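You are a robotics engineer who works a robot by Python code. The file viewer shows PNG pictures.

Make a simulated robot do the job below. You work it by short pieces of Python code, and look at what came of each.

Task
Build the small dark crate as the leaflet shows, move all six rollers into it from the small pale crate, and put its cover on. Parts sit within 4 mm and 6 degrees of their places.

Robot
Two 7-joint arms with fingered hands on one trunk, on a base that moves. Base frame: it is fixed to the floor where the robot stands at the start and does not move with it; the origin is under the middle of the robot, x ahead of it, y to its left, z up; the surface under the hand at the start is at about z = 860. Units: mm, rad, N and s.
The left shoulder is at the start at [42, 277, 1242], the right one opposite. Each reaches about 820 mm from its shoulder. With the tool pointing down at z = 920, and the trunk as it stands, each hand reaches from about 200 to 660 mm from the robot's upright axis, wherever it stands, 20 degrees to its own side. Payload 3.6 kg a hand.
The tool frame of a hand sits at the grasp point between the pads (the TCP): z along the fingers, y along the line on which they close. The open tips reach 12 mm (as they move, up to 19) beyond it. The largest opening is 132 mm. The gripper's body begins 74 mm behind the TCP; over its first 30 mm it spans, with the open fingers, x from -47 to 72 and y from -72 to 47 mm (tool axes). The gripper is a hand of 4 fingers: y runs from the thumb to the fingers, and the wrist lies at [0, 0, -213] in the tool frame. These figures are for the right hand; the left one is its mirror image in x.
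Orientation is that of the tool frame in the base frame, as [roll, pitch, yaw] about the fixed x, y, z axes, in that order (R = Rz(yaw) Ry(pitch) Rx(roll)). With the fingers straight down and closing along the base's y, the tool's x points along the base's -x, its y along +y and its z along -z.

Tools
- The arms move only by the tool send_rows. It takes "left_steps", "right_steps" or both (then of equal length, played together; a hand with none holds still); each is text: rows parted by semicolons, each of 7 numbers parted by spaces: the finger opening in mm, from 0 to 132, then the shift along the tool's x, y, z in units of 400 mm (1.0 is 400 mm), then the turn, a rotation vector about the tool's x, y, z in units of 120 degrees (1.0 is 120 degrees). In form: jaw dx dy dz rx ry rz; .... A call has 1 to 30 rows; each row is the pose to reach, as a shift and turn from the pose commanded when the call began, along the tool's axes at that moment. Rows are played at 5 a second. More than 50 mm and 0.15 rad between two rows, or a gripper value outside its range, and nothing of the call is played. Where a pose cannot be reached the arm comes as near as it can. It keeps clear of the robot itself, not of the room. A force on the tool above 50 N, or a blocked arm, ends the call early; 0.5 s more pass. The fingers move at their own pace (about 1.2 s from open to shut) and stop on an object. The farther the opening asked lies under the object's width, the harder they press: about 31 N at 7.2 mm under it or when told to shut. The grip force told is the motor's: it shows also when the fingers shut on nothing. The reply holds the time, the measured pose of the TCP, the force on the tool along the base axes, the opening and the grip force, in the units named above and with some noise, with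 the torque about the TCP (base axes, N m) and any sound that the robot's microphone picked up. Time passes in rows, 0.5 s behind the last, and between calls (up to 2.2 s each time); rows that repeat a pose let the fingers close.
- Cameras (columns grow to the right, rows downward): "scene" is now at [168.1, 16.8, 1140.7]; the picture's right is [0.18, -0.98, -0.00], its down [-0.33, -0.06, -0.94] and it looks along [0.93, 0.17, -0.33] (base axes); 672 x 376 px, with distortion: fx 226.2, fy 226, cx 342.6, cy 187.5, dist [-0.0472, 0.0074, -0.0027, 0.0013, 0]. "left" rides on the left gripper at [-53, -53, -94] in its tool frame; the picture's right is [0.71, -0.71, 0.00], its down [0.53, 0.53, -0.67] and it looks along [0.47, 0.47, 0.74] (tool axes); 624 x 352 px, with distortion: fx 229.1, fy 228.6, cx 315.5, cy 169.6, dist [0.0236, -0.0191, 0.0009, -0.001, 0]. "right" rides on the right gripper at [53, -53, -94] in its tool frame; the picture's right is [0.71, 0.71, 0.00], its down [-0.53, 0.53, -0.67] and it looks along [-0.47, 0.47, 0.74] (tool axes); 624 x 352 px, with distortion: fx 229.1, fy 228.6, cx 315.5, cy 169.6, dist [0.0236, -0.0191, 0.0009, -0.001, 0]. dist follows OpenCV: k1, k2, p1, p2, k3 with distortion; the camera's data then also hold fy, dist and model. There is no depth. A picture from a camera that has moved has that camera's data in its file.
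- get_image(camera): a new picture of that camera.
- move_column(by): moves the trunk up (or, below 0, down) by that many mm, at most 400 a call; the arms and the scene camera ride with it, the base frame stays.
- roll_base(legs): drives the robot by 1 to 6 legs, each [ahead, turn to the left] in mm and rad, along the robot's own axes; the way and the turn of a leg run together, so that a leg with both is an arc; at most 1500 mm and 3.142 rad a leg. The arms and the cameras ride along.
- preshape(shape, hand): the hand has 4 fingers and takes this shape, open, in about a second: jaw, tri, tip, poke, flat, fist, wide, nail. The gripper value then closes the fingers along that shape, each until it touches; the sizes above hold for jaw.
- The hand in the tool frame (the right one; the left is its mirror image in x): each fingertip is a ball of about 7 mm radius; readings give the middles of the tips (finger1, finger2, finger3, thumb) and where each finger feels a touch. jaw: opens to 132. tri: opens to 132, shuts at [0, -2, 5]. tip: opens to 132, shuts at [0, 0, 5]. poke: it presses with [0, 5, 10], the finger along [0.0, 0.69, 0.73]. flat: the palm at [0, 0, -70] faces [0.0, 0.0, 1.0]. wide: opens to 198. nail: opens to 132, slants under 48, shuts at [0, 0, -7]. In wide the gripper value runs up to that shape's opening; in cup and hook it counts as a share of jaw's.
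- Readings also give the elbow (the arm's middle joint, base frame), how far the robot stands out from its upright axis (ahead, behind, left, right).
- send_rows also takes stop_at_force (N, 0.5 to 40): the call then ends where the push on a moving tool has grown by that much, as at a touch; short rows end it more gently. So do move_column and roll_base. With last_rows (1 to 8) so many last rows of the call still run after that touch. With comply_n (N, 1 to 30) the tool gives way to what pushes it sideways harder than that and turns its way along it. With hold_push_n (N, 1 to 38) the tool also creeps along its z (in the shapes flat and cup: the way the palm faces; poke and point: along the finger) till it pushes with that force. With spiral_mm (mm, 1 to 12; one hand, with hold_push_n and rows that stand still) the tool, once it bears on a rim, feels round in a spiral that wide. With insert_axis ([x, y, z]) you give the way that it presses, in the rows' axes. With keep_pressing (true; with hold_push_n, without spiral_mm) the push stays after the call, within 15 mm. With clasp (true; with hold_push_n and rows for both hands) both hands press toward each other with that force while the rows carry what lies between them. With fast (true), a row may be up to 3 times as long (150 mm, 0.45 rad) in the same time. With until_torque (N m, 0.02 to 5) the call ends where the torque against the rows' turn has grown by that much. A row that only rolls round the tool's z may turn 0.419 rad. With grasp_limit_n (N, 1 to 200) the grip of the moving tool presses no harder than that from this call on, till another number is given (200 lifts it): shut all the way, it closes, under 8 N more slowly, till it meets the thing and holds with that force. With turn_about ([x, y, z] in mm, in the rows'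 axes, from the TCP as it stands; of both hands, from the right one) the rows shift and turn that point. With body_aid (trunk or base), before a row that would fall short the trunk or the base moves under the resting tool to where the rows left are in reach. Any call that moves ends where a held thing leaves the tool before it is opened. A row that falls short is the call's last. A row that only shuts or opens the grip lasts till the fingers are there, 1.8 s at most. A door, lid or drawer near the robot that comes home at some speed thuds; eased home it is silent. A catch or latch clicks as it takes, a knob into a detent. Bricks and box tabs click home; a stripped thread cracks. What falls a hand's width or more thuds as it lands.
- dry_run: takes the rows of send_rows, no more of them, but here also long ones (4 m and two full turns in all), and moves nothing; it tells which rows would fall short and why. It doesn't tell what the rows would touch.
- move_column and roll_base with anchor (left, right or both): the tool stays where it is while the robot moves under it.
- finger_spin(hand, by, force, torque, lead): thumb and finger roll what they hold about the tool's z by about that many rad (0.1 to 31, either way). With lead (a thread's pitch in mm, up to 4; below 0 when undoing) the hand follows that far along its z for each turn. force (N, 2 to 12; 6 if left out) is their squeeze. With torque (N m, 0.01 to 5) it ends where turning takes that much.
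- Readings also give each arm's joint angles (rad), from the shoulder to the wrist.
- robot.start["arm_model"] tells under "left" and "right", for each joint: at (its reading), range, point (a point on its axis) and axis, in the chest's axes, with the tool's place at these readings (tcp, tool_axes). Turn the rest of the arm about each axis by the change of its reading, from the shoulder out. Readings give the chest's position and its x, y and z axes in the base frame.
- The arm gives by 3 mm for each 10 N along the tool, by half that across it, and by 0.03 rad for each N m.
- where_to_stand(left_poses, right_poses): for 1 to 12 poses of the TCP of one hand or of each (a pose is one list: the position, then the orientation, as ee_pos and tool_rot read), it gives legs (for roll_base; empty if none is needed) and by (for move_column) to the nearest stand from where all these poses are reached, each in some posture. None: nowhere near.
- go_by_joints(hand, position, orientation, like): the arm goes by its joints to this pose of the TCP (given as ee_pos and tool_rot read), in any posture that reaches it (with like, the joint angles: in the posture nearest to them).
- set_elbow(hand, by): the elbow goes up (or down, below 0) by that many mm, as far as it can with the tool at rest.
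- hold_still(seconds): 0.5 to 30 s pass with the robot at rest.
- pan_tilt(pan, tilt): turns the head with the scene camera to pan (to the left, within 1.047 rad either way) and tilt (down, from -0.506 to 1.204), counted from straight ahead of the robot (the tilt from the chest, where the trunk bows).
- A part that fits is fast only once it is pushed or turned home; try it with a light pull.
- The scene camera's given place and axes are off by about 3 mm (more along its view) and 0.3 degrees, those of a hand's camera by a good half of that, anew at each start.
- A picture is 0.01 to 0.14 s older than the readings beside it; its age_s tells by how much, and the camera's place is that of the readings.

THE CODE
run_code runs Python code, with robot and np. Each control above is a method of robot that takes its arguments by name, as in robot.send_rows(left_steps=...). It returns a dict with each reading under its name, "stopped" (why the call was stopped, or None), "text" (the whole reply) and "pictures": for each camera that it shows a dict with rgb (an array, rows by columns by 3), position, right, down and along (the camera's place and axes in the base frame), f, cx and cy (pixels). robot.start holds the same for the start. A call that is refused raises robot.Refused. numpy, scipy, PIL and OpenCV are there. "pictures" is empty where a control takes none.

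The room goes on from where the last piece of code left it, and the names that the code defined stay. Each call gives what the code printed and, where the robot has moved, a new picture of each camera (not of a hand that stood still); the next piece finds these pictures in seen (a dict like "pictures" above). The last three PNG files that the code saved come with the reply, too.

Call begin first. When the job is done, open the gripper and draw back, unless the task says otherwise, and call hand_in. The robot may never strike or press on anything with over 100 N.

Request:
begin()

```text
The code runs in /workdir/runs/start0.
time: 0.0
left_ee_pos: [498.6, 242.0, 1165.5]
left_tool_rot: [3.141, -0.004, 3.141]
left_force: [-0.7, 0.1, -0.5]
left_wrist_torque: [-0.01, -0.02, -0.02]
left_width: 131.9
left_grasp_force: 0.1
left_shape: jaw
left_fingertips: [[-73.5, -0.2, 4.9], [-0.6, 72.8, 4.9], [72.5, 0.2, 5.2], [-0.1, -73.3, 5.8]]
left_joint angles: [1.517, 0.955, -0.993, 1.508, -1.454, 1.874, -0.667]
left_elbow: [303.0, 437.0, 1292.6]
right_ee_pos: [394.4, -138.9, 1089.2]
right_tool_rot: [-3.141, 0.0, 3.14]
right_force: [0.7, -0.4, 0.3]
right_wrist_torque: [0.02, 0.0, -0.01]
right_width: 132.0
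right_grasp_force: 0.1
right_shape: jaw
right_fingertips: [[72.6, 0.2, 5.3], [-0.5, 71.5, 5.4], [-71.6, 0.5, 4.5], [0.5, -72.9, 4.7]]
right_joint angles: [1.363, 0.794, -0.962, 1.958, 1.623, -1.812, -0.143]
right_elbow: [325.1, -412.5, 1233.4]
trunk travel left (down, up): [-500.0, 176.0]
robot x, y, heading: [-0.0, 3.5, -0.003]
stands out: [580.0, 250.0, 511.0, 478.0]
chest position: [3.3, 0.3, 1222.4]
chest axes: [[0.9999, 0.0, -0.0111], [0.0, 1.0, 0.0], [0.0111, 0.0, 0.9999]]
head pan, tilt: [0.182, 0.337]
at 0 s; pictures: scene, right, left
```

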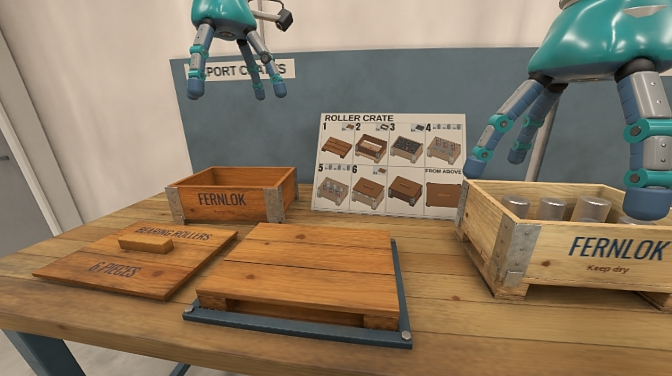

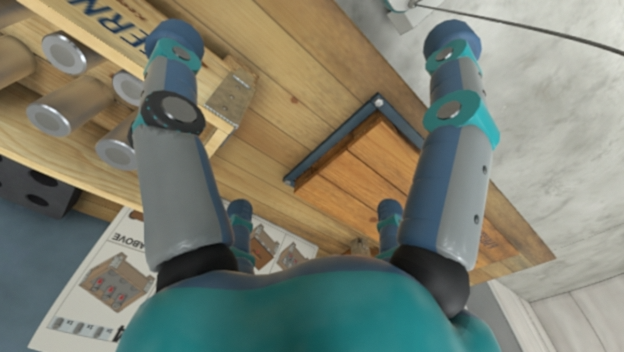

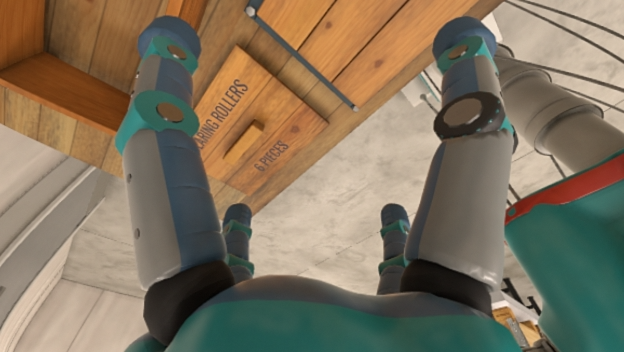

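```python
from PIL import Image
import cv2, os
print(os.getcwd())
s=robot.start
print(s.keys())
print(s['arm_model'])
for k,p in s['pictures'].items():
    print(k,{a:b for a,b in p.items() if a!='rgb'})
def save(rgb,name,scale=2,crop=None):
    im=Image.fromarray(rgb)
    if crop: im=im.crop(crop)
    im=im.resize((int(im.width*scale),int(im.height*scale)),Image.LANCZOS); im.save(name)
save(s['pictures']['scene']['rgb'],'a.png',7,(300,100,480,230))
save(s['pictures']['scene']['rgb'],'b.png',2.5)
```

```text
/workdir/runs/start0
dict_keys(['stopped', 'text', 'time', 'left_ee_pos', 'left_tool_rot', 'left_force', 'left_wrist_torque', 'left_width', 'left_grasp_force', 'left_shape', 'left_fingertips', 'left_joint angles', 'left_elbow', 'right_ee_pos', 'right_tool_rot', 'right_force', 'right_wrist_torque', 'right_width', 'right_grasp_force', 'right_shape', 'right_fingertips', 'right_joint angles', 'right_elbow', 'trunk travel left (down, up)', 'robot x, y, heading', 'stands out', 'chest position', 'chest axes', 'head pan, tilt', 'pictures', 'arm_model'])
{'left': {'at': [1.51599, 0.954, -0.99397, 1.50831, -1.45299, 1.87396, -0.66672], 'range': [[-1.15192, 2.96706], [-0.40143, 2.56563], [-2.56563, 2.56563], [0.03491, 2.51327], [-2.86234, 2.86234], [-2.00713, 2.00713], [-3.00197, 3.00197]], 'point': [[18.8, 214.6, 1.5], [38.8, 277.0, 19.7], [113.0, 332.6, 32.7], [301.7, 439.3, 71.7], [377.9, 389.0, 103.4], [492.9, 242.2, 163.2], [493.5, 242.1, 108.2]], 'axis': [[0.0003, -0.9553, -0.2955], [0.0539, -0.2951, 0.954], [-0.7923, -0.594, -0.139], [0.2863, -0.1608, -0.9445], [-0.5871, 0.7496, -0.3056], [0.7856, 0.6187, 0.0084], [-0.0112, 0.0007, 0.9999]], 'slides': [False, False, False, False, False, False, False], 'tcp': [495.3, 242.0, -49.6], 'tool_axes': [[-0.9999, -0.0003, -0.0112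], [-0.0003, 1.0, -0.0007], [0.0112, -0.0007, -0.9999]]}, 'right': {'at': [1.36275, 0.79395, -0.9608, 1.95826, 1.62385, -1.812, -0.14382], 'range': [[-1.15192, 2.96706], [-0.40143, 2.56563], [-2.56563, 2.56563], [0.03491, 2.51327], [-2.86234, 2.86234], [-2.00713, 2.00713], [-3.00197, 3.00197]], 'point': [[18.8, -214.6, 1.5], [38.4, -277.9, 16.8], [119.1, -325.3, 13.7], [321.8, -411.7, 13.7], [363.0, -327.7, 37.7], [389.6, -139.4, 84.7], [390.3, -139.5, 29.7]], 'axis': [[-0.0003, -0.9553, 0.2955], [-0.2056, -0.2891, -0.935], [0.8615, -0.5067, -0.0328], [-0.0974, -0.2283, 0.9687], [0.1359, 0.9612, 0.2402], [0.9897, -0.1427, 0.0111], [0.0112, -0.0002, -0.9999]], 'slides': [False, False, False, False, False, False, False], 'tcp': [392.0, -139.5, -128.2], 'tool_axes': [[-0.9999, -0.0007, -0.0112], [-0.0007, 1.0, -0.0002], [0.0112, -0.0002, -0.9999]]}}
scene {'position': array([ 168.1,   16.8, 1140.7]), 'right': array([ 1.809e-01, -9.835e-01, -2.000e-04]), 'down': array([-0.3266, -0.0599, -0.9433]), 'along': array([ 0.9277,  0.1707, -0.332 ]), 'f': 226.2, 'cx': 342.6, 'cy': 187.5, 'fy': 226.0, 'dist': array([-0.0472,  0.0074, -0.0027,  0.0013,  0.    ]), 'model': 'radial', 'age_s': 0.046}
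right {'position': array([ 342.1, -193.7, 1181.6]), 'right': array([-0.7084,  0.7058,  0.0012]), 'down': array([0.5261, 0.5269, 0.6674]), 'along': array([ 0.4705,  0.4734, -0.7446]), 'f': 229.1, 'cx': 315.5, 'cy': 169.6, 'fy': 228.6, 'dist': array([ 0.0236, -0.0191,  0.0009, -0.001 ,  0.    ]), 'model': 'radial', 'age_s': 0.032}
left {'position': array([ 552. ,  190.4, 1259.4]), 'right': array([-0.7068, -0.7074,  0.0018]), 'down': array([-0.5257,  0.527 ,  0.6678]), 'along': array([-0.4733,  0.4711, -0.7443]), 'f': 229.1, 'cx': 315.5, 'cy': 169.6, 'fy': 228.6, 'dist': array([ 0.0236, -0.0191,  0.0009, -0.001 ,  0.    ]), 'model': 'radial', 'age_s': 0.045}
at 0 s; pictures: a.png, b.png
```

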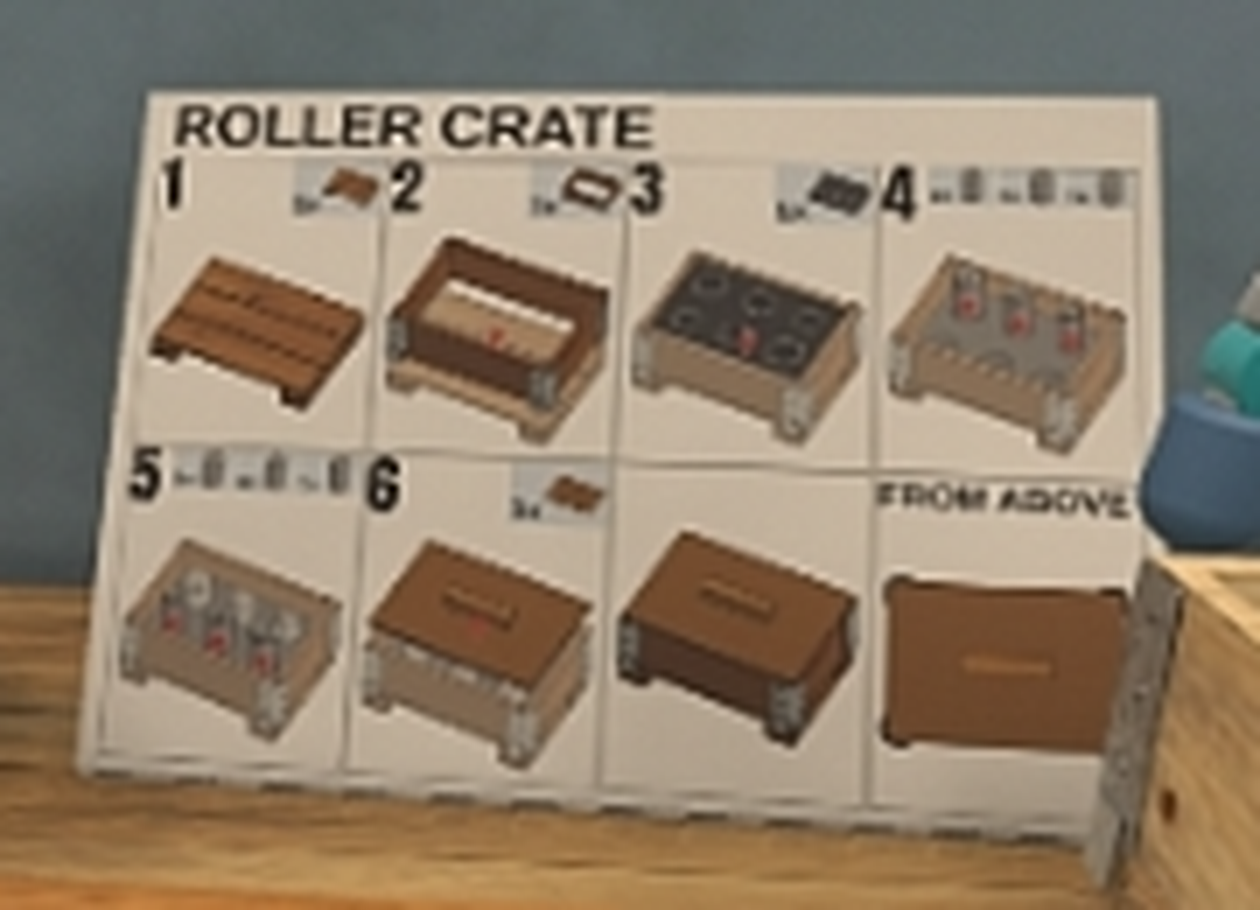

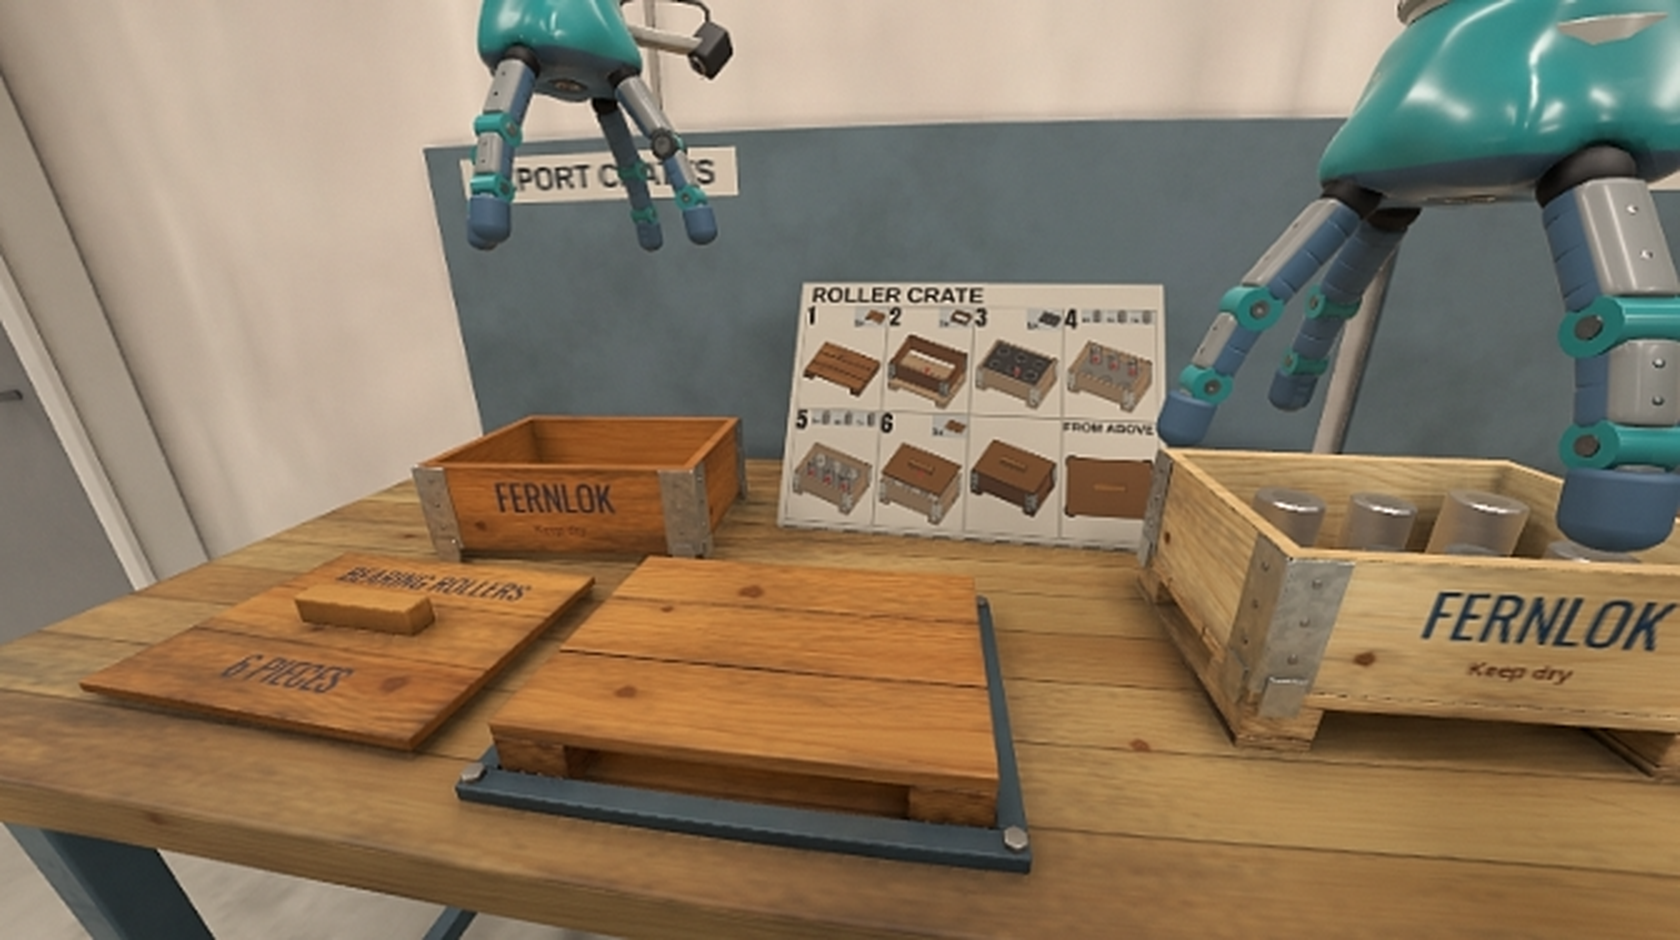

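```python
import time
from scipy.spatial.transform import Rotation as Rot
from PIL import ImageDraw
ST=dict(robot.start)
def upd(r):
    for k,v in r.items():
        if k!='pictures': ST[k]=v
    return r
def Rm(rpy): return Rot.from_euler('xyz',rpy).as_matrix()
def Kd(p): return np.array([[p['f'],0,p['cx']],[0,p['fy'],p['cy']],[0,0,1.]]),np.array(p['dist'],float)
def Rc(p): return np.array([p['right'],p['down'],p['along']],float).T
def ray(p,uv):
    K,d=Kd(p)
    n=cv2.undistortPointsIter(np.array(uv,float).reshape(-1,1,2),K,d,None,None,(cv2.TERM_CRITERIA_COUNT|cv2.TERM_CRITERIA_EPS,50,1e-9)).reshape(-1,2)
    v=np.c_[n,np.ones(len(n))]@Rc(p).T
    return v/np.linalg.norm(v,axis=1)[:,None]
def onz(p,uv,z):
    v=ray(p,uv); o=np.array(p['position'],float)
    return o+v*((z-o[2])/v[:,2])[:,None]
def proj(p,P):
    K,d=Kd(p); X=(np.array(P,float).reshape(-1,3)-p['position'])@Rc(p)
    return cv2.projectPoints(X,np.zeros(3),np.zeros(3),K,d)[0].reshape(-1,2)
def tri(obs):
    A=np.zeros((3,3));b=np.zeros(3)
    for p,uv in obs:
        v=ray(p,uv)[0];M=np.eye(3)-np.outer(v,v);A+=M;b+=M@p['position']
    X=np.linalg.solve(A,b)
    return X,[np.round(proj(p,X)[0]-uv,1) for p,uv in obs]
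def pic(c):
    r=robot.get_image(camera=c); upd(r)
    return r['pictures'][c]
np.set_printoptions(precision=3,suppress=True,linewidth=160)
PICS={}
PICS['s0']=robot.start['pictures']['scene'];PICS['r0']=robot.start['pictures']['right'];PICS['l0']=robot.start['pictures']['left']
r=upd(robot.pan_tilt(pan=-0.6,tilt=0.45)); print(r['text'])
PICS['s1']=pic('scene'); save(PICS['s1']['rgb'],'a.png',2)
```

```text
time: 1.5
left_ee_pos: [498.7, 241.7, 1165.2]
left_tool_rot: [3.141, -0.004, 3.141]
left_force: [-0.3, 0.2, 0.5]
left_wrist_torque: [-0.01, 0.03, 0.0]
left_width: 131.9
left_grasp_force: 0.0
left_shape: jaw
left_fingertips: [[-73.5, -0.2, 4.9], [-0.6, 72.8, 4.9], [72.5, 0.2, 5.2], [-0.1, -73.3, 5.8]]
left_joint angles: [1.517, 0.953, -0.995, 1.506, -1.454, 1.874, -0.667]
left_elbow: [303.0, 437.0, 1292.6]
right_ee_pos: [394.5, -139.0, 1088.9]
right_tool_rot: [-3.141, -0.002, 3.14]
right_force: [-0.2, 0.1, 0.0]
right_wrist_torque: [0.02, 0.03, -0.02]
right_width: 132.0
right_grasp_force: 0.1
right_shape: jaw
right_fingertips: [[72.6, 0.2, 5.3], [-0.5, 71.5, 5.4], [-71.6, 0.5, 4.5], [0.5, -72.9, 4.7]]
right_joint angles: [1.361, 0.794, -0.962, 1.957, 1.623, -1.812, -0.145]
right_elbow: [325.1, -412.5, 1233.4]
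trunk travel left (down, up): [-500.0, 176.0]
robot x, y, heading: [-0.0, 3.5, -0.003]
stands out: [580.0, 250.0, 511.0, 478.0]
chest position: [3.3, 0.3, 1222.4]
chest axes: [[0.9999, 0.0, -0.0111], [0.0, 1.0, 0.0], [0.0111, 0.0, 0.9999]]
head pan, tilt: [-0.599, 0.449]
at 2 s; pictures: scene, a.png
```

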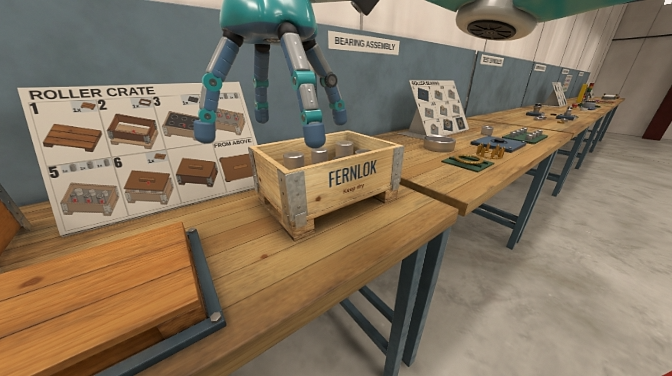

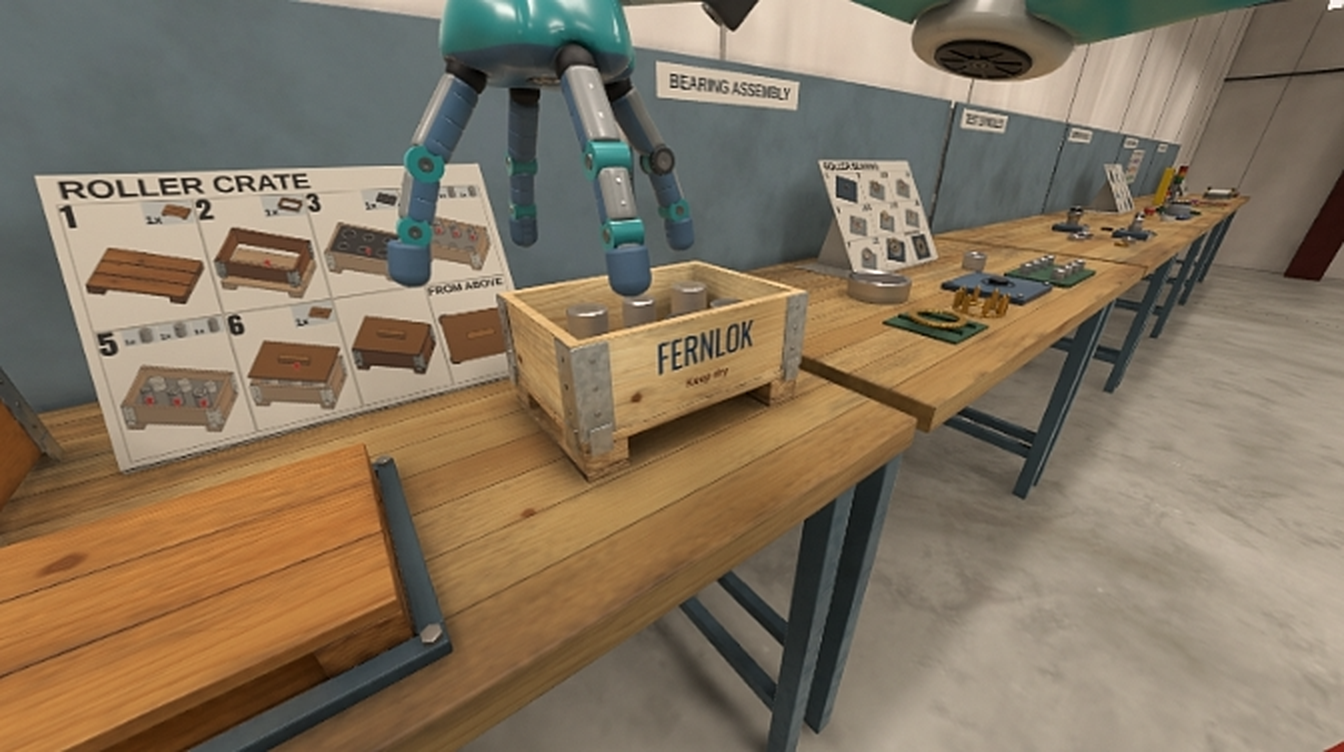

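```python
r=upd(robot.move_column(by=170)); print(r['text'])
upd(robot.pan_tilt(pan=-0.4,tilt=0.6))
PICS['s2']=pic('scene'); save(PICS['s2']['rgb'],'a.png',2)
upd(robot.pan_tilt(pan=0.4,tilt=0.6))
PICS['s3']=pic('scene'); save(PICS['s3']['rgb'],'b.png',2)
upd(robot.pan_tilt(pan=0.0,tilt=0.7))
PICS['s4']=pic('scene'); save(PICS['s4']['rgb'],'c.png',2)
for k in ['s2','s3','s4']: print(PICS[k]['position'],PICS[k]['along'])
```

```text
time: 4.0
left_ee_pos: [498.5, 241.1, 1334.6]
left_tool_rot: [3.141, -0.004, 3.141]
left_force: [-0.1, 0.1, -0.3]
left_wrist_torque: [0.01, 0.01, -0.02]
left_width: 131.9
left_grasp_force: 0.0
left_shape: jaw
left_fingertips: [[-73.5, -0.2, 4.9], [-0.6, 72.8, 4.9], [72.5, 0.2, 5.2], [-0.1, -73.3, 5.8]]
left_joint angles: [1.494, 0.939, -0.977, 1.497, -1.468, 1.883, -0.672]
left_elbow: [306.2, 436.5, 1458.9]
right_ee_pos: [395.1, -139.1, 1255.3]
right_tool_rot: [-3.141, -0.002, -3.141]
right_force: [-0.8, -0.5, -0.4]
right_wrist_torque: [0.0, -0.03, -0.01]
right_width: 132.0
right_grasp_force: 0.0
right_shape: jaw
right_fingertips: [[72.6, 0.2, 5.3], [-0.5, 71.5, 5.4], [-71.6, 0.5, 4.5], [0.5, -72.9, 4.7]]
right_joint angles: [1.312, 0.763, -0.915, 1.95, 1.592, -1.857, -0.15]
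right_elbow: [323.8, -410.4, 1389.1]
trunk travel left (down, up): [-670.0, 6.0]
robot x, y, heading: [-0.0, 3.5, -0.003]
stands out: [580.0, 250.0, 510.0, 475.0]
chest position: [2.1, -0.7, 1393.1]
chest axes: [[1.0, 0.0, -0.0007], [0.0, 1.0, 0.0], [0.0007, 0.0, 1.0]]
head pan, tilt: [-0.6, 0.449]
[ 157.7  -34.4 1287.9] [ 0.76  -0.321 -0.565]
[ 157.7   34.3 1287.9] [ 0.76   0.32  -0.565]
[ 161.2   -0.1 1279.3] [ 0.765 -0.    -0.644]
at 8 s; pictures: scene, right, left, a.png, b.png, c.png
```

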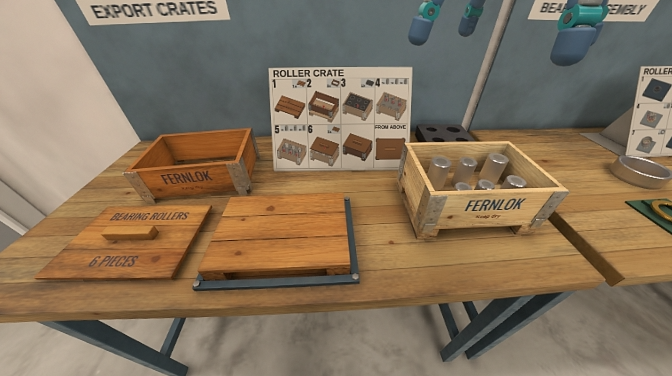

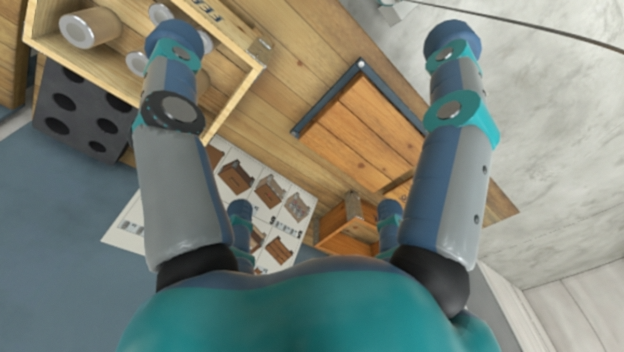

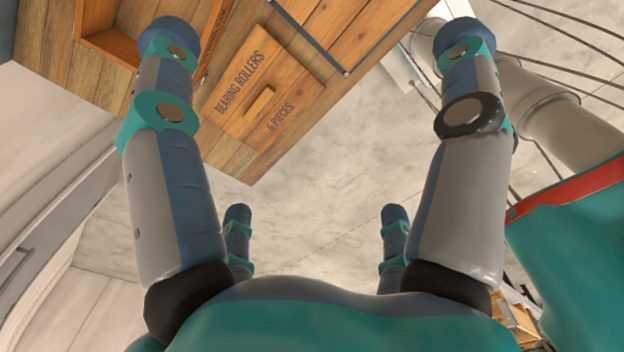

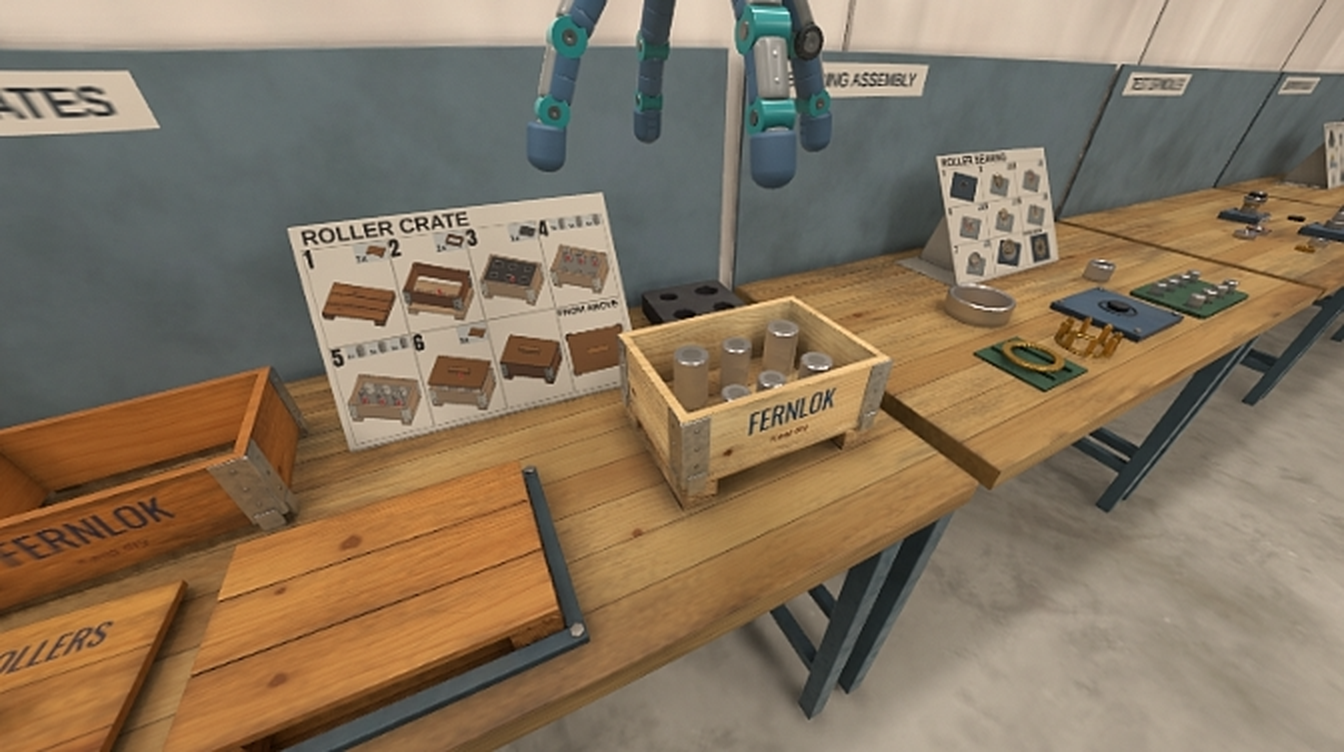

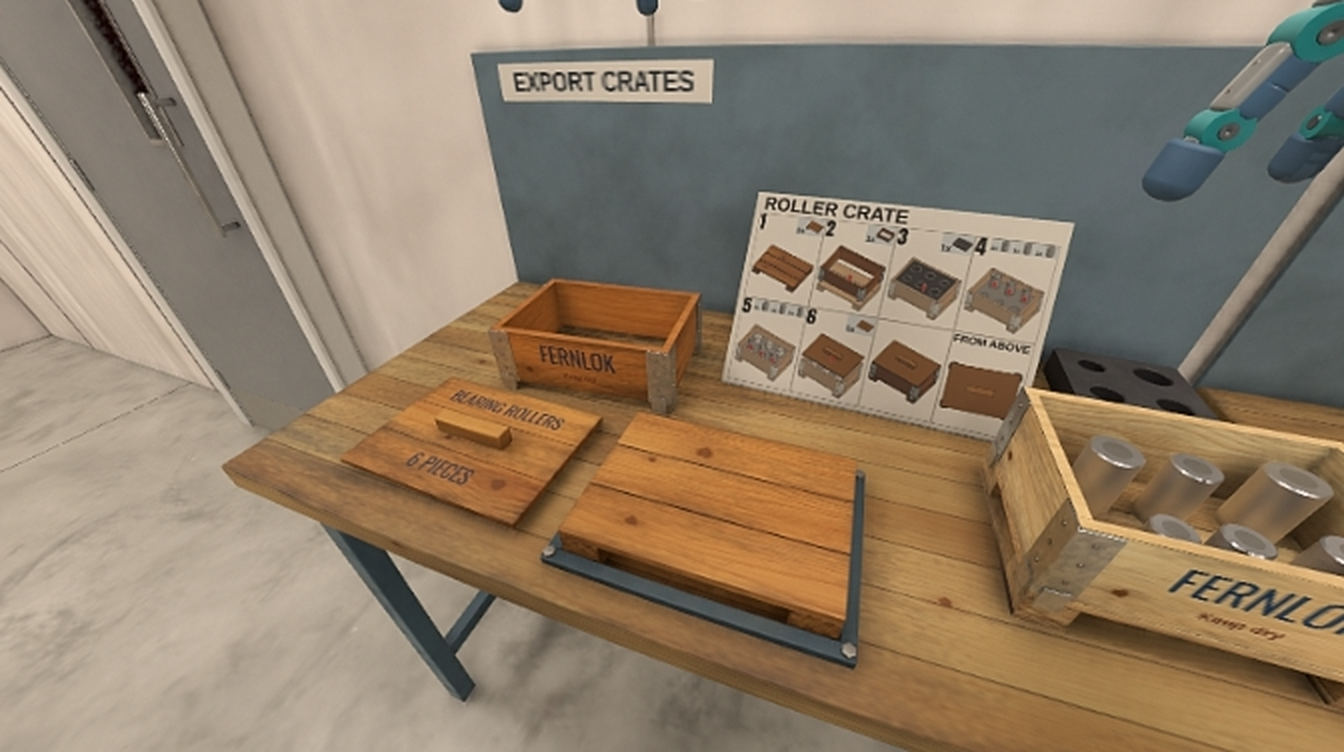

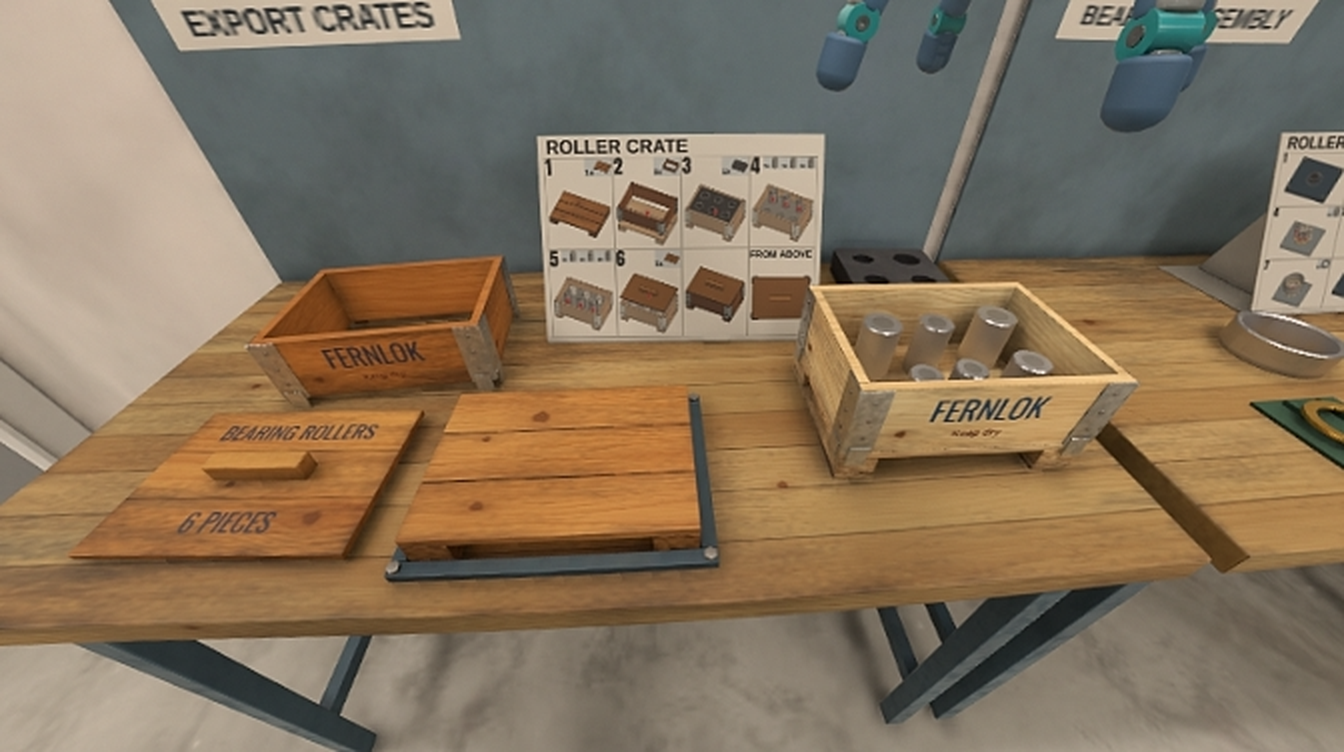

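```python
def T(*a):
    X,e=tri([(PICS[k],np.array(uv,float)) for k,uv in a]); return X,e
def h(u,v,s=2): return ((u+.5)/s-.5,(v+.5)/s-.5)
pts={
'pal FL':[('s0',h(492,724,2.5)),('s4',h(396,540)),('s3',h(560,527))],
'pal FR':[('s0',h(998,777,2.5)),('s4',h(701,532)),('s3',h(845,617))],
'pal BL':[('s0',h(649,557,2.5)),('s4',h(461,394)),('s3',h(637,413))],
'pal BR':[('s0',h(973,577,2.5)),('s4',h(686,386)),('s3',h(857,460))],
'cov FL':[('s0',h(81,685,2.5)),('s4',h(71,553)),('s3',h(341,458))],
'cov FR':[('s0',h(412,741,2.5)),('s4',h(345,553)),('s3',h(514,521))],
'cov BR':[('s0',h(594,577,2.5)),('s4',h(424,411)),('s3',h(602,418))],
'cov BL':[('s0',h(341,555,2.5)),('s4',h(216,413)),('s3',h(451,378))],
'col FL':[('s0',h(413,467,2.5)),('s4',h(247,346)),('s3',h(489,329))],
'col FR':[('s0',h(694,471,2.5)),('s4',h(474,326)),('s3',h(670,354))],
'col BR':[('s0',h(741,418,2.5)),('s4',h(504,256)),('s3',h(701,292))],
'col BL':[('s0',h(528,416,2.5)),('s4',h(323,269)),('s3',h(553,279))],
'pale FL':[('s0',h(1292,558,2.5)),('s4',h(862,391)),('s2',h(683,421))],
'pale FR':[('s4',h(1137,381)),('s2',h(890,358))],
'pale BR':[('s0',h(1510,460,2.5)),('s4',h(1018,283)),('s2',h(791,297))],
'pale BL':[('s0',h(1163,447,2.5)),('s4',h(811,286)),('s2',h(619,335))],
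'leaf TL':[('s0',h(803,283,2.5)),('s4',h(537,136)),('s2',h(287,227))],
'leaf TR':[('s0',h(1164,285,2.5)),('s4',h(825,134)),('s2',h(602,192))],
'leaf BL':[('s0',h(778,526,2.5)),('s4',h(548,342)),('s2',h(349,450))],
}
for k,v in pts.items(): print(k,*T(*v))
print('foam',onz(PICS['s4'],[h(832,250),h(921,250)],900))
print('bench edge',onz(PICS['s4'],[h(300,620),h(900,585),h(283,283),h(950,262)],860))
```

```text
pal FL [375.889 269.364 896.804] [array([ 0.7, -0.7]), array([ 0.7, -0. ]), array([-0.9,  0.2])]
pal FR [385.482 -14.197 905.905] [array([ 0.3, -0.1]), array([ 0. , -1.5]), array([-0.6,  1.6])]
pal BL [570.787 279.393 902.026] [array([-0.1, -0.1]), array([0.2, 0.6]), array([ 0.1, -0.5])]
pal BR [588.77   -2.824 902.537] [array([-0.1, -0.3]), array([ 0.9, -0.2]), array([-0.9,  0.2])]
cov FL [364.645 619.217 868.61 ] [array([ 1.4, -0.7]), array([-0.1,  0.9]), array([-0.4, -0.2])]
cov FR [377.767 338.323 866.764] [array([ 1.2, -0.6]), array([-0.5, -0.3]), array([-0.4,  0.7])]
cov BR [564.879 333.992 878.785] [array([ 0.2, -0.1]), array([-0.1,  0.2]), array([-0. , -0.2])]
cov BL [556.287 616.099 876.707] [array([ 1.9, -0.7]), array([-0.8,  1. ]), array([-0.5, -0.1])]
col FL [593.13  541.86  962.135] [array([ 0.3, -0.1]), array([ 0.1, -0.2]), array([-0.4,  0.2])]
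col FR [630.696 260.003 964.718] [array([-0.8, -0.5]), array([2.2, 0.1]), array([-1.2, -0. ])]
col BR [844.192 295.038 960.133] [array([ 0., -0.]), array([ 0.1, -0.5]), array([-0.2,  0.5])]
col BL [788.679 567.174 964.916] [array([ 0.8, -0.1]), array([-0.5,  0.4]), array([-0.2, -0.1])]
pale FL [ 477.205 -167.825  994.128] [array([-1.5, -0.8]), array([ 0.4, -0.1]), array([0.6, 0.5])]
pale FR [ 458.219 -408.165 1021.496] [array([-0.1, -0.2]), array([0.1, 0.1])]
pale BR [ 669.946 -425.142 1003.026] [array([-1.5, -0.8]), array([-0.4,  0.6]), array([ 0.9, -0. ])]
pale BL [ 663.296 -155.938 1000.961] [array([-0.4, -0.4]), array([-0.4,  0.5]), array([ 0.6, -0.3])]
leaf TL [ 886.249  218.315 1127.005] [array([-0.1, -0.1]), array([-0.1,  0.1]), array([ 0.3, -0.1])]
leaf TR [ 885.967 -203.047 1128.545] [array([-0.6, -0.3]), array([-0.1,  0.2]), array([0.6, 0. ])]
leaf BL [744.564 219.602 858.539] [array([-0.7, -0.3]), array([-0.1, -0.2]), array([1.1, 0.1])]
foam [[ 992.807 -286.678  900.   ]
 [ 995.773 -465.203  900.   ]]
bench edge [[ 314.96   348.038  860.   ]
 [ 352.209 -201.408  860.   ]
 [ 942.616  803.254  860.   ]
 [1026.432 -552.979  860.   ]]
at 8 s; pictures: none, as the robot has not moved
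```

```python
def pose(hd): return np.array(ST[hd+'_ee_pos'],float),Rm(ST[hd+'_tool_rot'])
def Rz(a): return Rot.from_rotvec([0,0,a]).as_matrix()
def Ry(a): return Rot.from_rotvec([0,a,0]).as_matrix()
def Rx(a): return Rot.from_rotvec([a,0,0]).as_matrix()
D=np.diag([-1.,1,-1]); rad=np.radians
def down(deg): return Rz(rad(deg))@D
def rpy(R): return list(Rot.from_matrix(R).as_euler('xyz'))
JAW={'left':132.,'right':132.}
def mkrows(hd,p,R,jaw=None,step=30,astep=0.12,n=None,hold=0,frm=None):
    p0,R0=frm if frm is not None else pose(hd)
    if p is None: p=p0
    if R is None: R=R0
    if jaw is None: jaw=JAW[hd]
    d=R0.T@(np.array(p,float)-p0); rv=Rot.from_matrix(R0.T@R).as_rotvec()
    if n is None: n=int(max(1,np.ceil(np.linalg.norm(d)/step),np.ceil(np.linalg.norm(rv)/astep)))
    rows=[[jaw,*(d*(i+1)/n/400),*(rv*(i+1)/n/rad(120))] for i in range(n)]
    rows+= [rows[-1]]*hold
    return rows
def txt(rows): return '; '.join(' '.join('%.5f'%x for x in r) for r in rows)
def brief(hd,r=None):
    p,R=pose(hd)
    print(hd,'t',ST['time'],'p',np.round(p,1),'rpy',np.round(ST[hd+'_tool_rot'],3),'F',ST[hd+'_force'],'T',ST[hd+'_wrist_torque'],'w',ST[hd+'_width'],'g',ST[hd+'_grasp_force'],'stop',ST['stopped'])
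    if r is not None:
        known=('time','left_','right_','trunk travel','robot x','stands out','chest','head pan')
        for l in r['text'].split('\n'):
            if not l.startswith(known) or 'touch' in l: print('   >',l)
def mv(hd,p=None,R=None,jaw=None,step=30,astep=0.12,n=None,hold=0,q=False,**kw):
    rows=mkrows(hd,p,R,jaw,step,astep,n,hold)
    if len(rows)>30:
        p0,R0=pose(hd); p=p0 if p is None else np.array(p,float); R=R0 if R is None else R
        k=int(np.ceil(len(rows)/28)); rv=Rot.from_matrix(R0.T@R).as_rotvec()
        r=mv(hd,p0+(p-p0)/k,R0@Rot.from_rotvec(rv/k).as_matrix(),jaw,step,astep,None,0,True,**kw)
        if r['stopped']: brief(hd,r); return r
        return mv(hd,p,R,jaw,step,astep,None,hold,q,**kw)
    if jaw is not None: JAW[hd]=jaw
    r=upd(robot.send_rows(**{hd+'_steps':txt(rows)},**kw))
    if not q or r['stopped']: brief(hd,r)
    return r
def dry(hd,p,R,jaw=None,n=10):
    r=robot.dry_run(**{hd+'_steps':txt(mkrows(hd,p,R,jaw,n=n))}); print(r['text']); return r
upd(robot.pan_tilt(pan=0.0,tilt=1.2))
PICS['s5']=pic('scene'); save(PICS['s5']['rgb'],'a.png',2)
print(robot.where_to_stand(right_poses=[[870,-380,910,*rpy(down(0))]])['text'])
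print(robot.where_to_stand(left_poses=[[720,420,950,*rpy(down(0))]])['text'])
Rl=Ry(rad(-20))@down(-45)
print(Rl@np.array([-.47,.47,.74]))
dry('right',[640,0,1120],Rl)
```

```text
legs: [[0.0, -0.321], [237.2, 0.0], [0.0, 0.845]]
by: -200.0
legs: [[0.0, 0.321], [237.2, 0.0], [0.0, -0.321]]
by: -100.0
[ 0.878 -0.    -0.468]
every row is in reach
right fingertips at the last pose, as now bent (base frame): [[592.0, 51.0, 1101.0], [688.0, 51.0, 1136.0], [688.0, -51.0, 1136.0], [592.0, -52.0, 1101.0]]
at 9 s; pictures: scene, a.png
```

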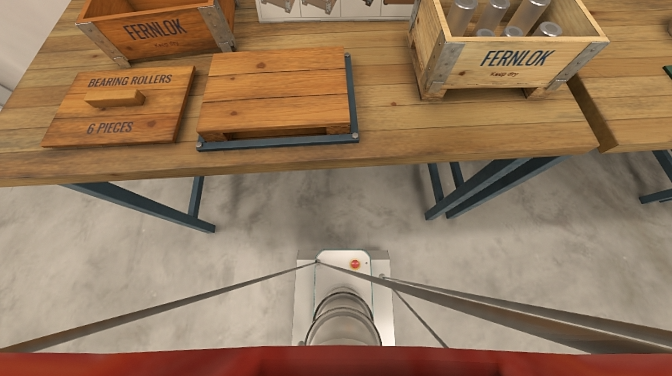

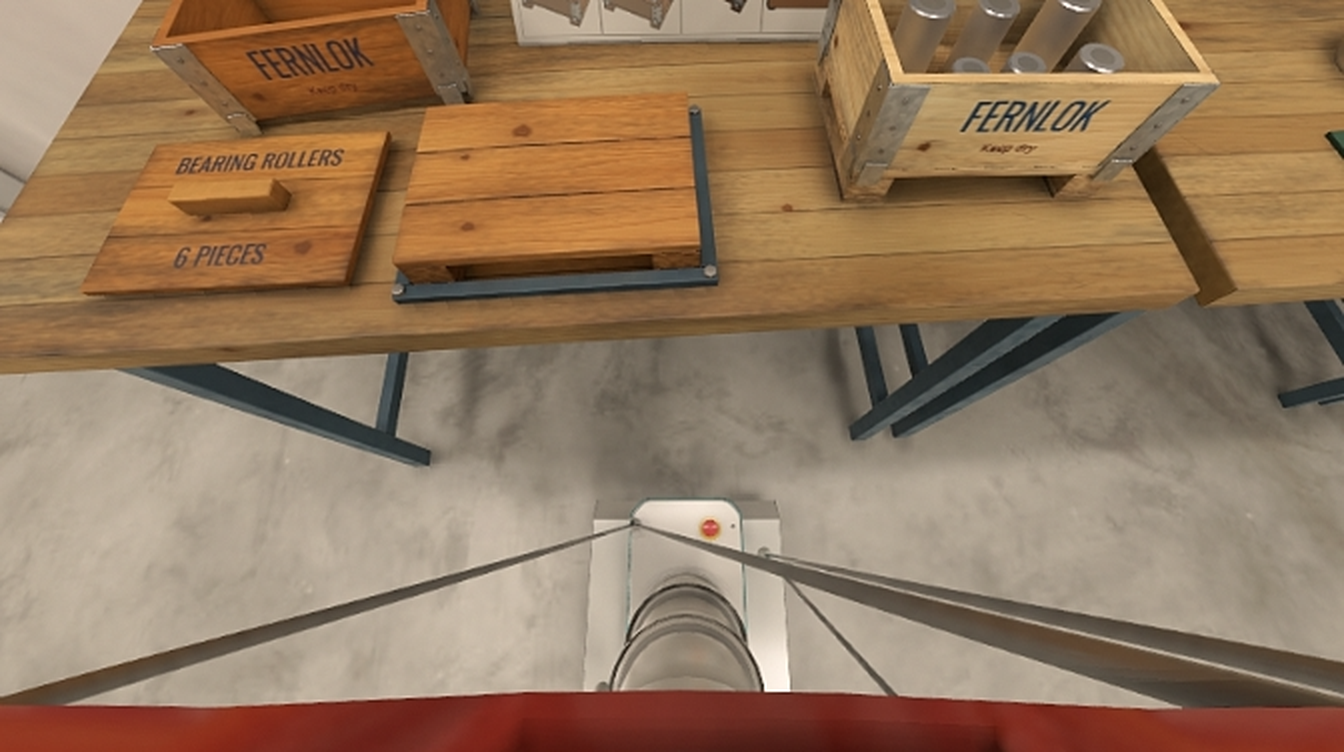

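```python
upd(robot.pan_tilt(pan=0.0,tilt=0.6))
r=upd(robot.preshape(shape='wide',hand='right')); print(r['text'])
JAW['right']=198
mv('right',[560,-40,1200],Rl)
mv('right',[650,0,1080],Rl)
PICS['r1']=pic('right'); save(PICS['r1']['rgb'][::-1,::-1].copy(),'a.png',2.5)
```

```text
time: 11.6
left_ee_pos: [499.5, 241.9, 1335.7]
left_tool_rot: [3.141, -0.004, 3.141]
left_force: [-0.9, 0.5, -0.4]
left_wrist_torque: [0.0, 0.0, -0.01]
left_width: 131.9
left_grasp_force: 0.0
left_shape: jaw
left_fingertips: [[-73.5, -0.2, 4.9], [-0.6, 72.8, 4.9], [72.5, 0.2, 5.2], [-0.1, -73.3, 5.8]]
left_joint angles: [1.496, 0.939, -0.977, 1.497, -1.468, 1.885, -0.672]
left_elbow: [303.6, 435.9, 1458.9]
right_ee_pos: [395.3, -138.6, 1257.2]
right_tool_rot: [-3.141, -0.002, 3.14]
right_force: [-0.3, -1.0, -0.1]
right_wrist_torque: [-0.02, 0.0, -0.01]
right_width: 192.5
right_grasp_force: 0.0
right_shape: wide
right_fingertips: [[101.1, 0.1, -15.3], [-0.5, 101.2, -14.6], [-100.6, 0.4, -15.0], [0.1, -101.0, -15.1]]
right_joint angles: [1.316, 0.763, -0.913, 1.946, 1.593, -1.857, -0.15]
right_elbow: [325.3, -407.1, 1393.3]
trunk travel left (down, up): [-670.0, 6.0]
robot x, y, heading: [-0.0, 3.5, -0.003]
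stands out: [580.0, 250.0, 510.0, 475.0]
chest position: [1.8, -0.7, 1393.2]
chest axes: [[1.0, 0.0, -0.0005], [0.0, 1.0, 0.0], [0.0005, 0.0, 1.0]]
head pan, tilt: [0.0, 0.6]
right t 13.7 p [ 560.1  -40.3 1200.6] rpy [2.889 0.244 2.328] F [1.4, -0.3, -1.0] T [-0.02, -0.03, 0.01] w 191.6 g 0.0 stop None
   > right joints allow a turn about the tool's z of: [3.142, -3.491]
right t 15.8 p [ 639.2   -6.1 1095.2] rpy [2.889 0.242 2.33 ] F [0.7, 0.4, 0.4] T [-0.03, 0.01, 0.01] w 191.6 g 0.0 stop None
   > right hand out of reach, approached as far as the arm can: row 6 (row 6: the arm would meet the robot's body; short by 19.0 mm and 0.0 rad)
   > right joints allow a turn about the tool's z of: [2.967, -2.967]
at 17 s; pictures: scene, right, a.png
```

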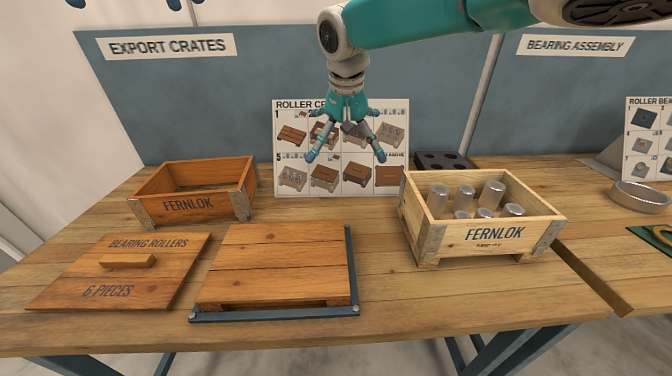

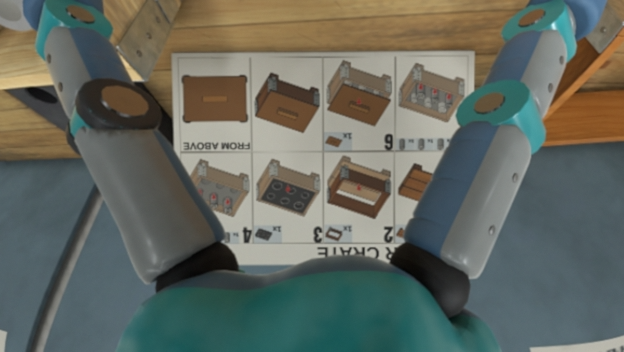

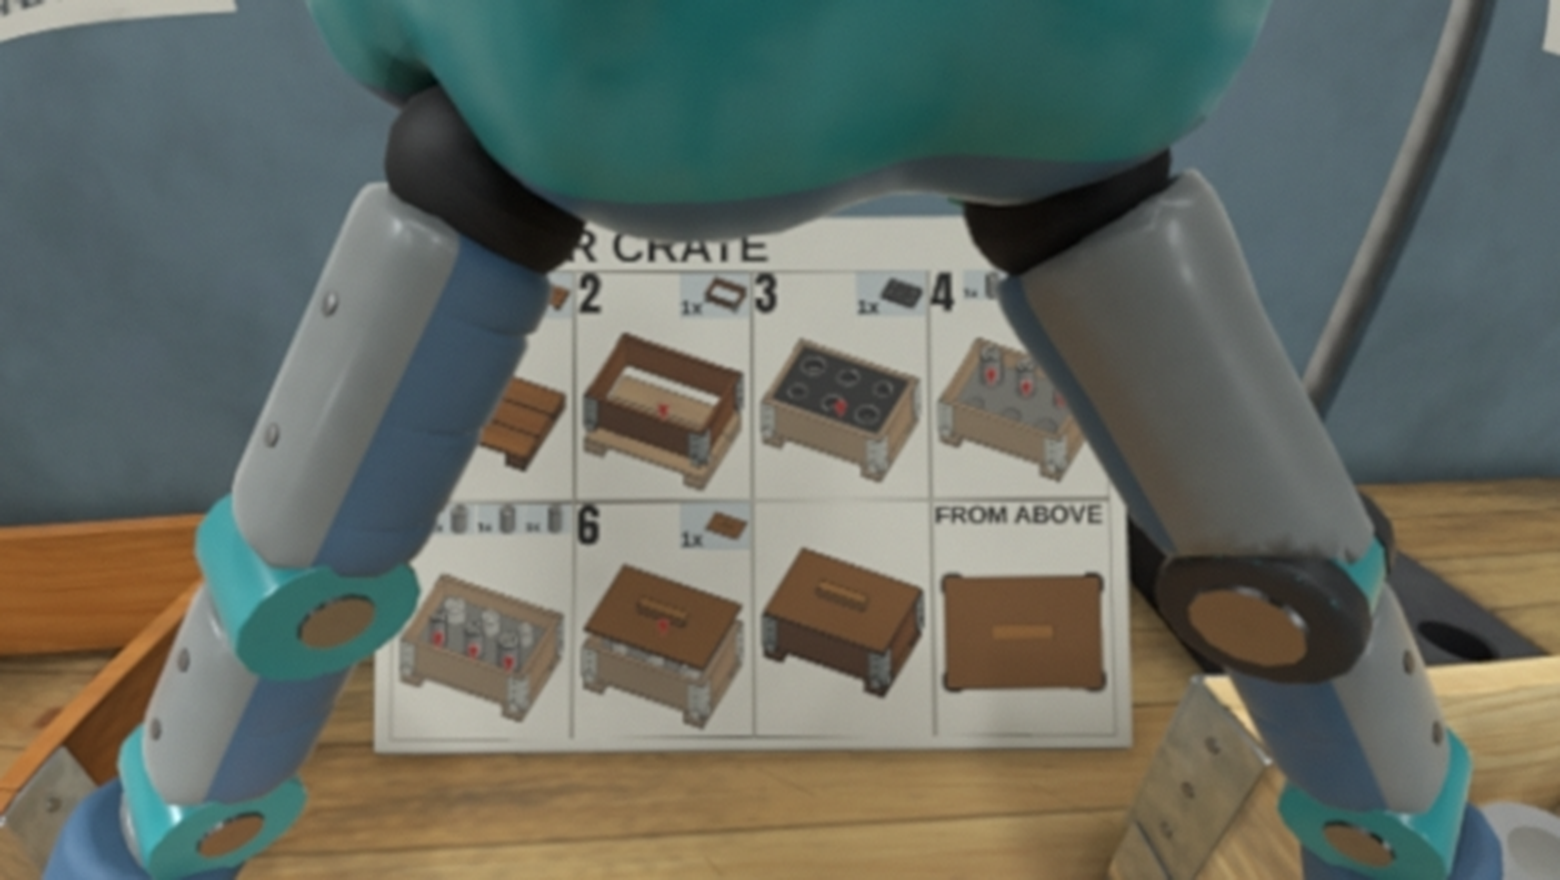

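```python
upd(robot.preshape(shape='wide',hand='left')); JAW['left']=198
mv('left',[400,380,1230],down(100))
PICS['l1']=pic('left'); save(PICS['l1']['rgb'][::-1,::-1].copy(),'a.png',2.5)
print(PICS['l1']['position'],PICS['l1']['along'])
```

```text
left t 23.9 p [ 397.8  380.1 1230.9] rpy [-3.139  0.001 -1.397] F [-1.8, 0.4, 0.0] T [0.0, -0.03, 0.04] w 195.5 g 0.1 stop None
   > left joints allow a turn about the tool's z of: [3.84, -2.094]
[ 440.3  443.3 1325. ] [-0.382 -0.547 -0.745]
at 25 s; pictures: scene, left, a.png
```

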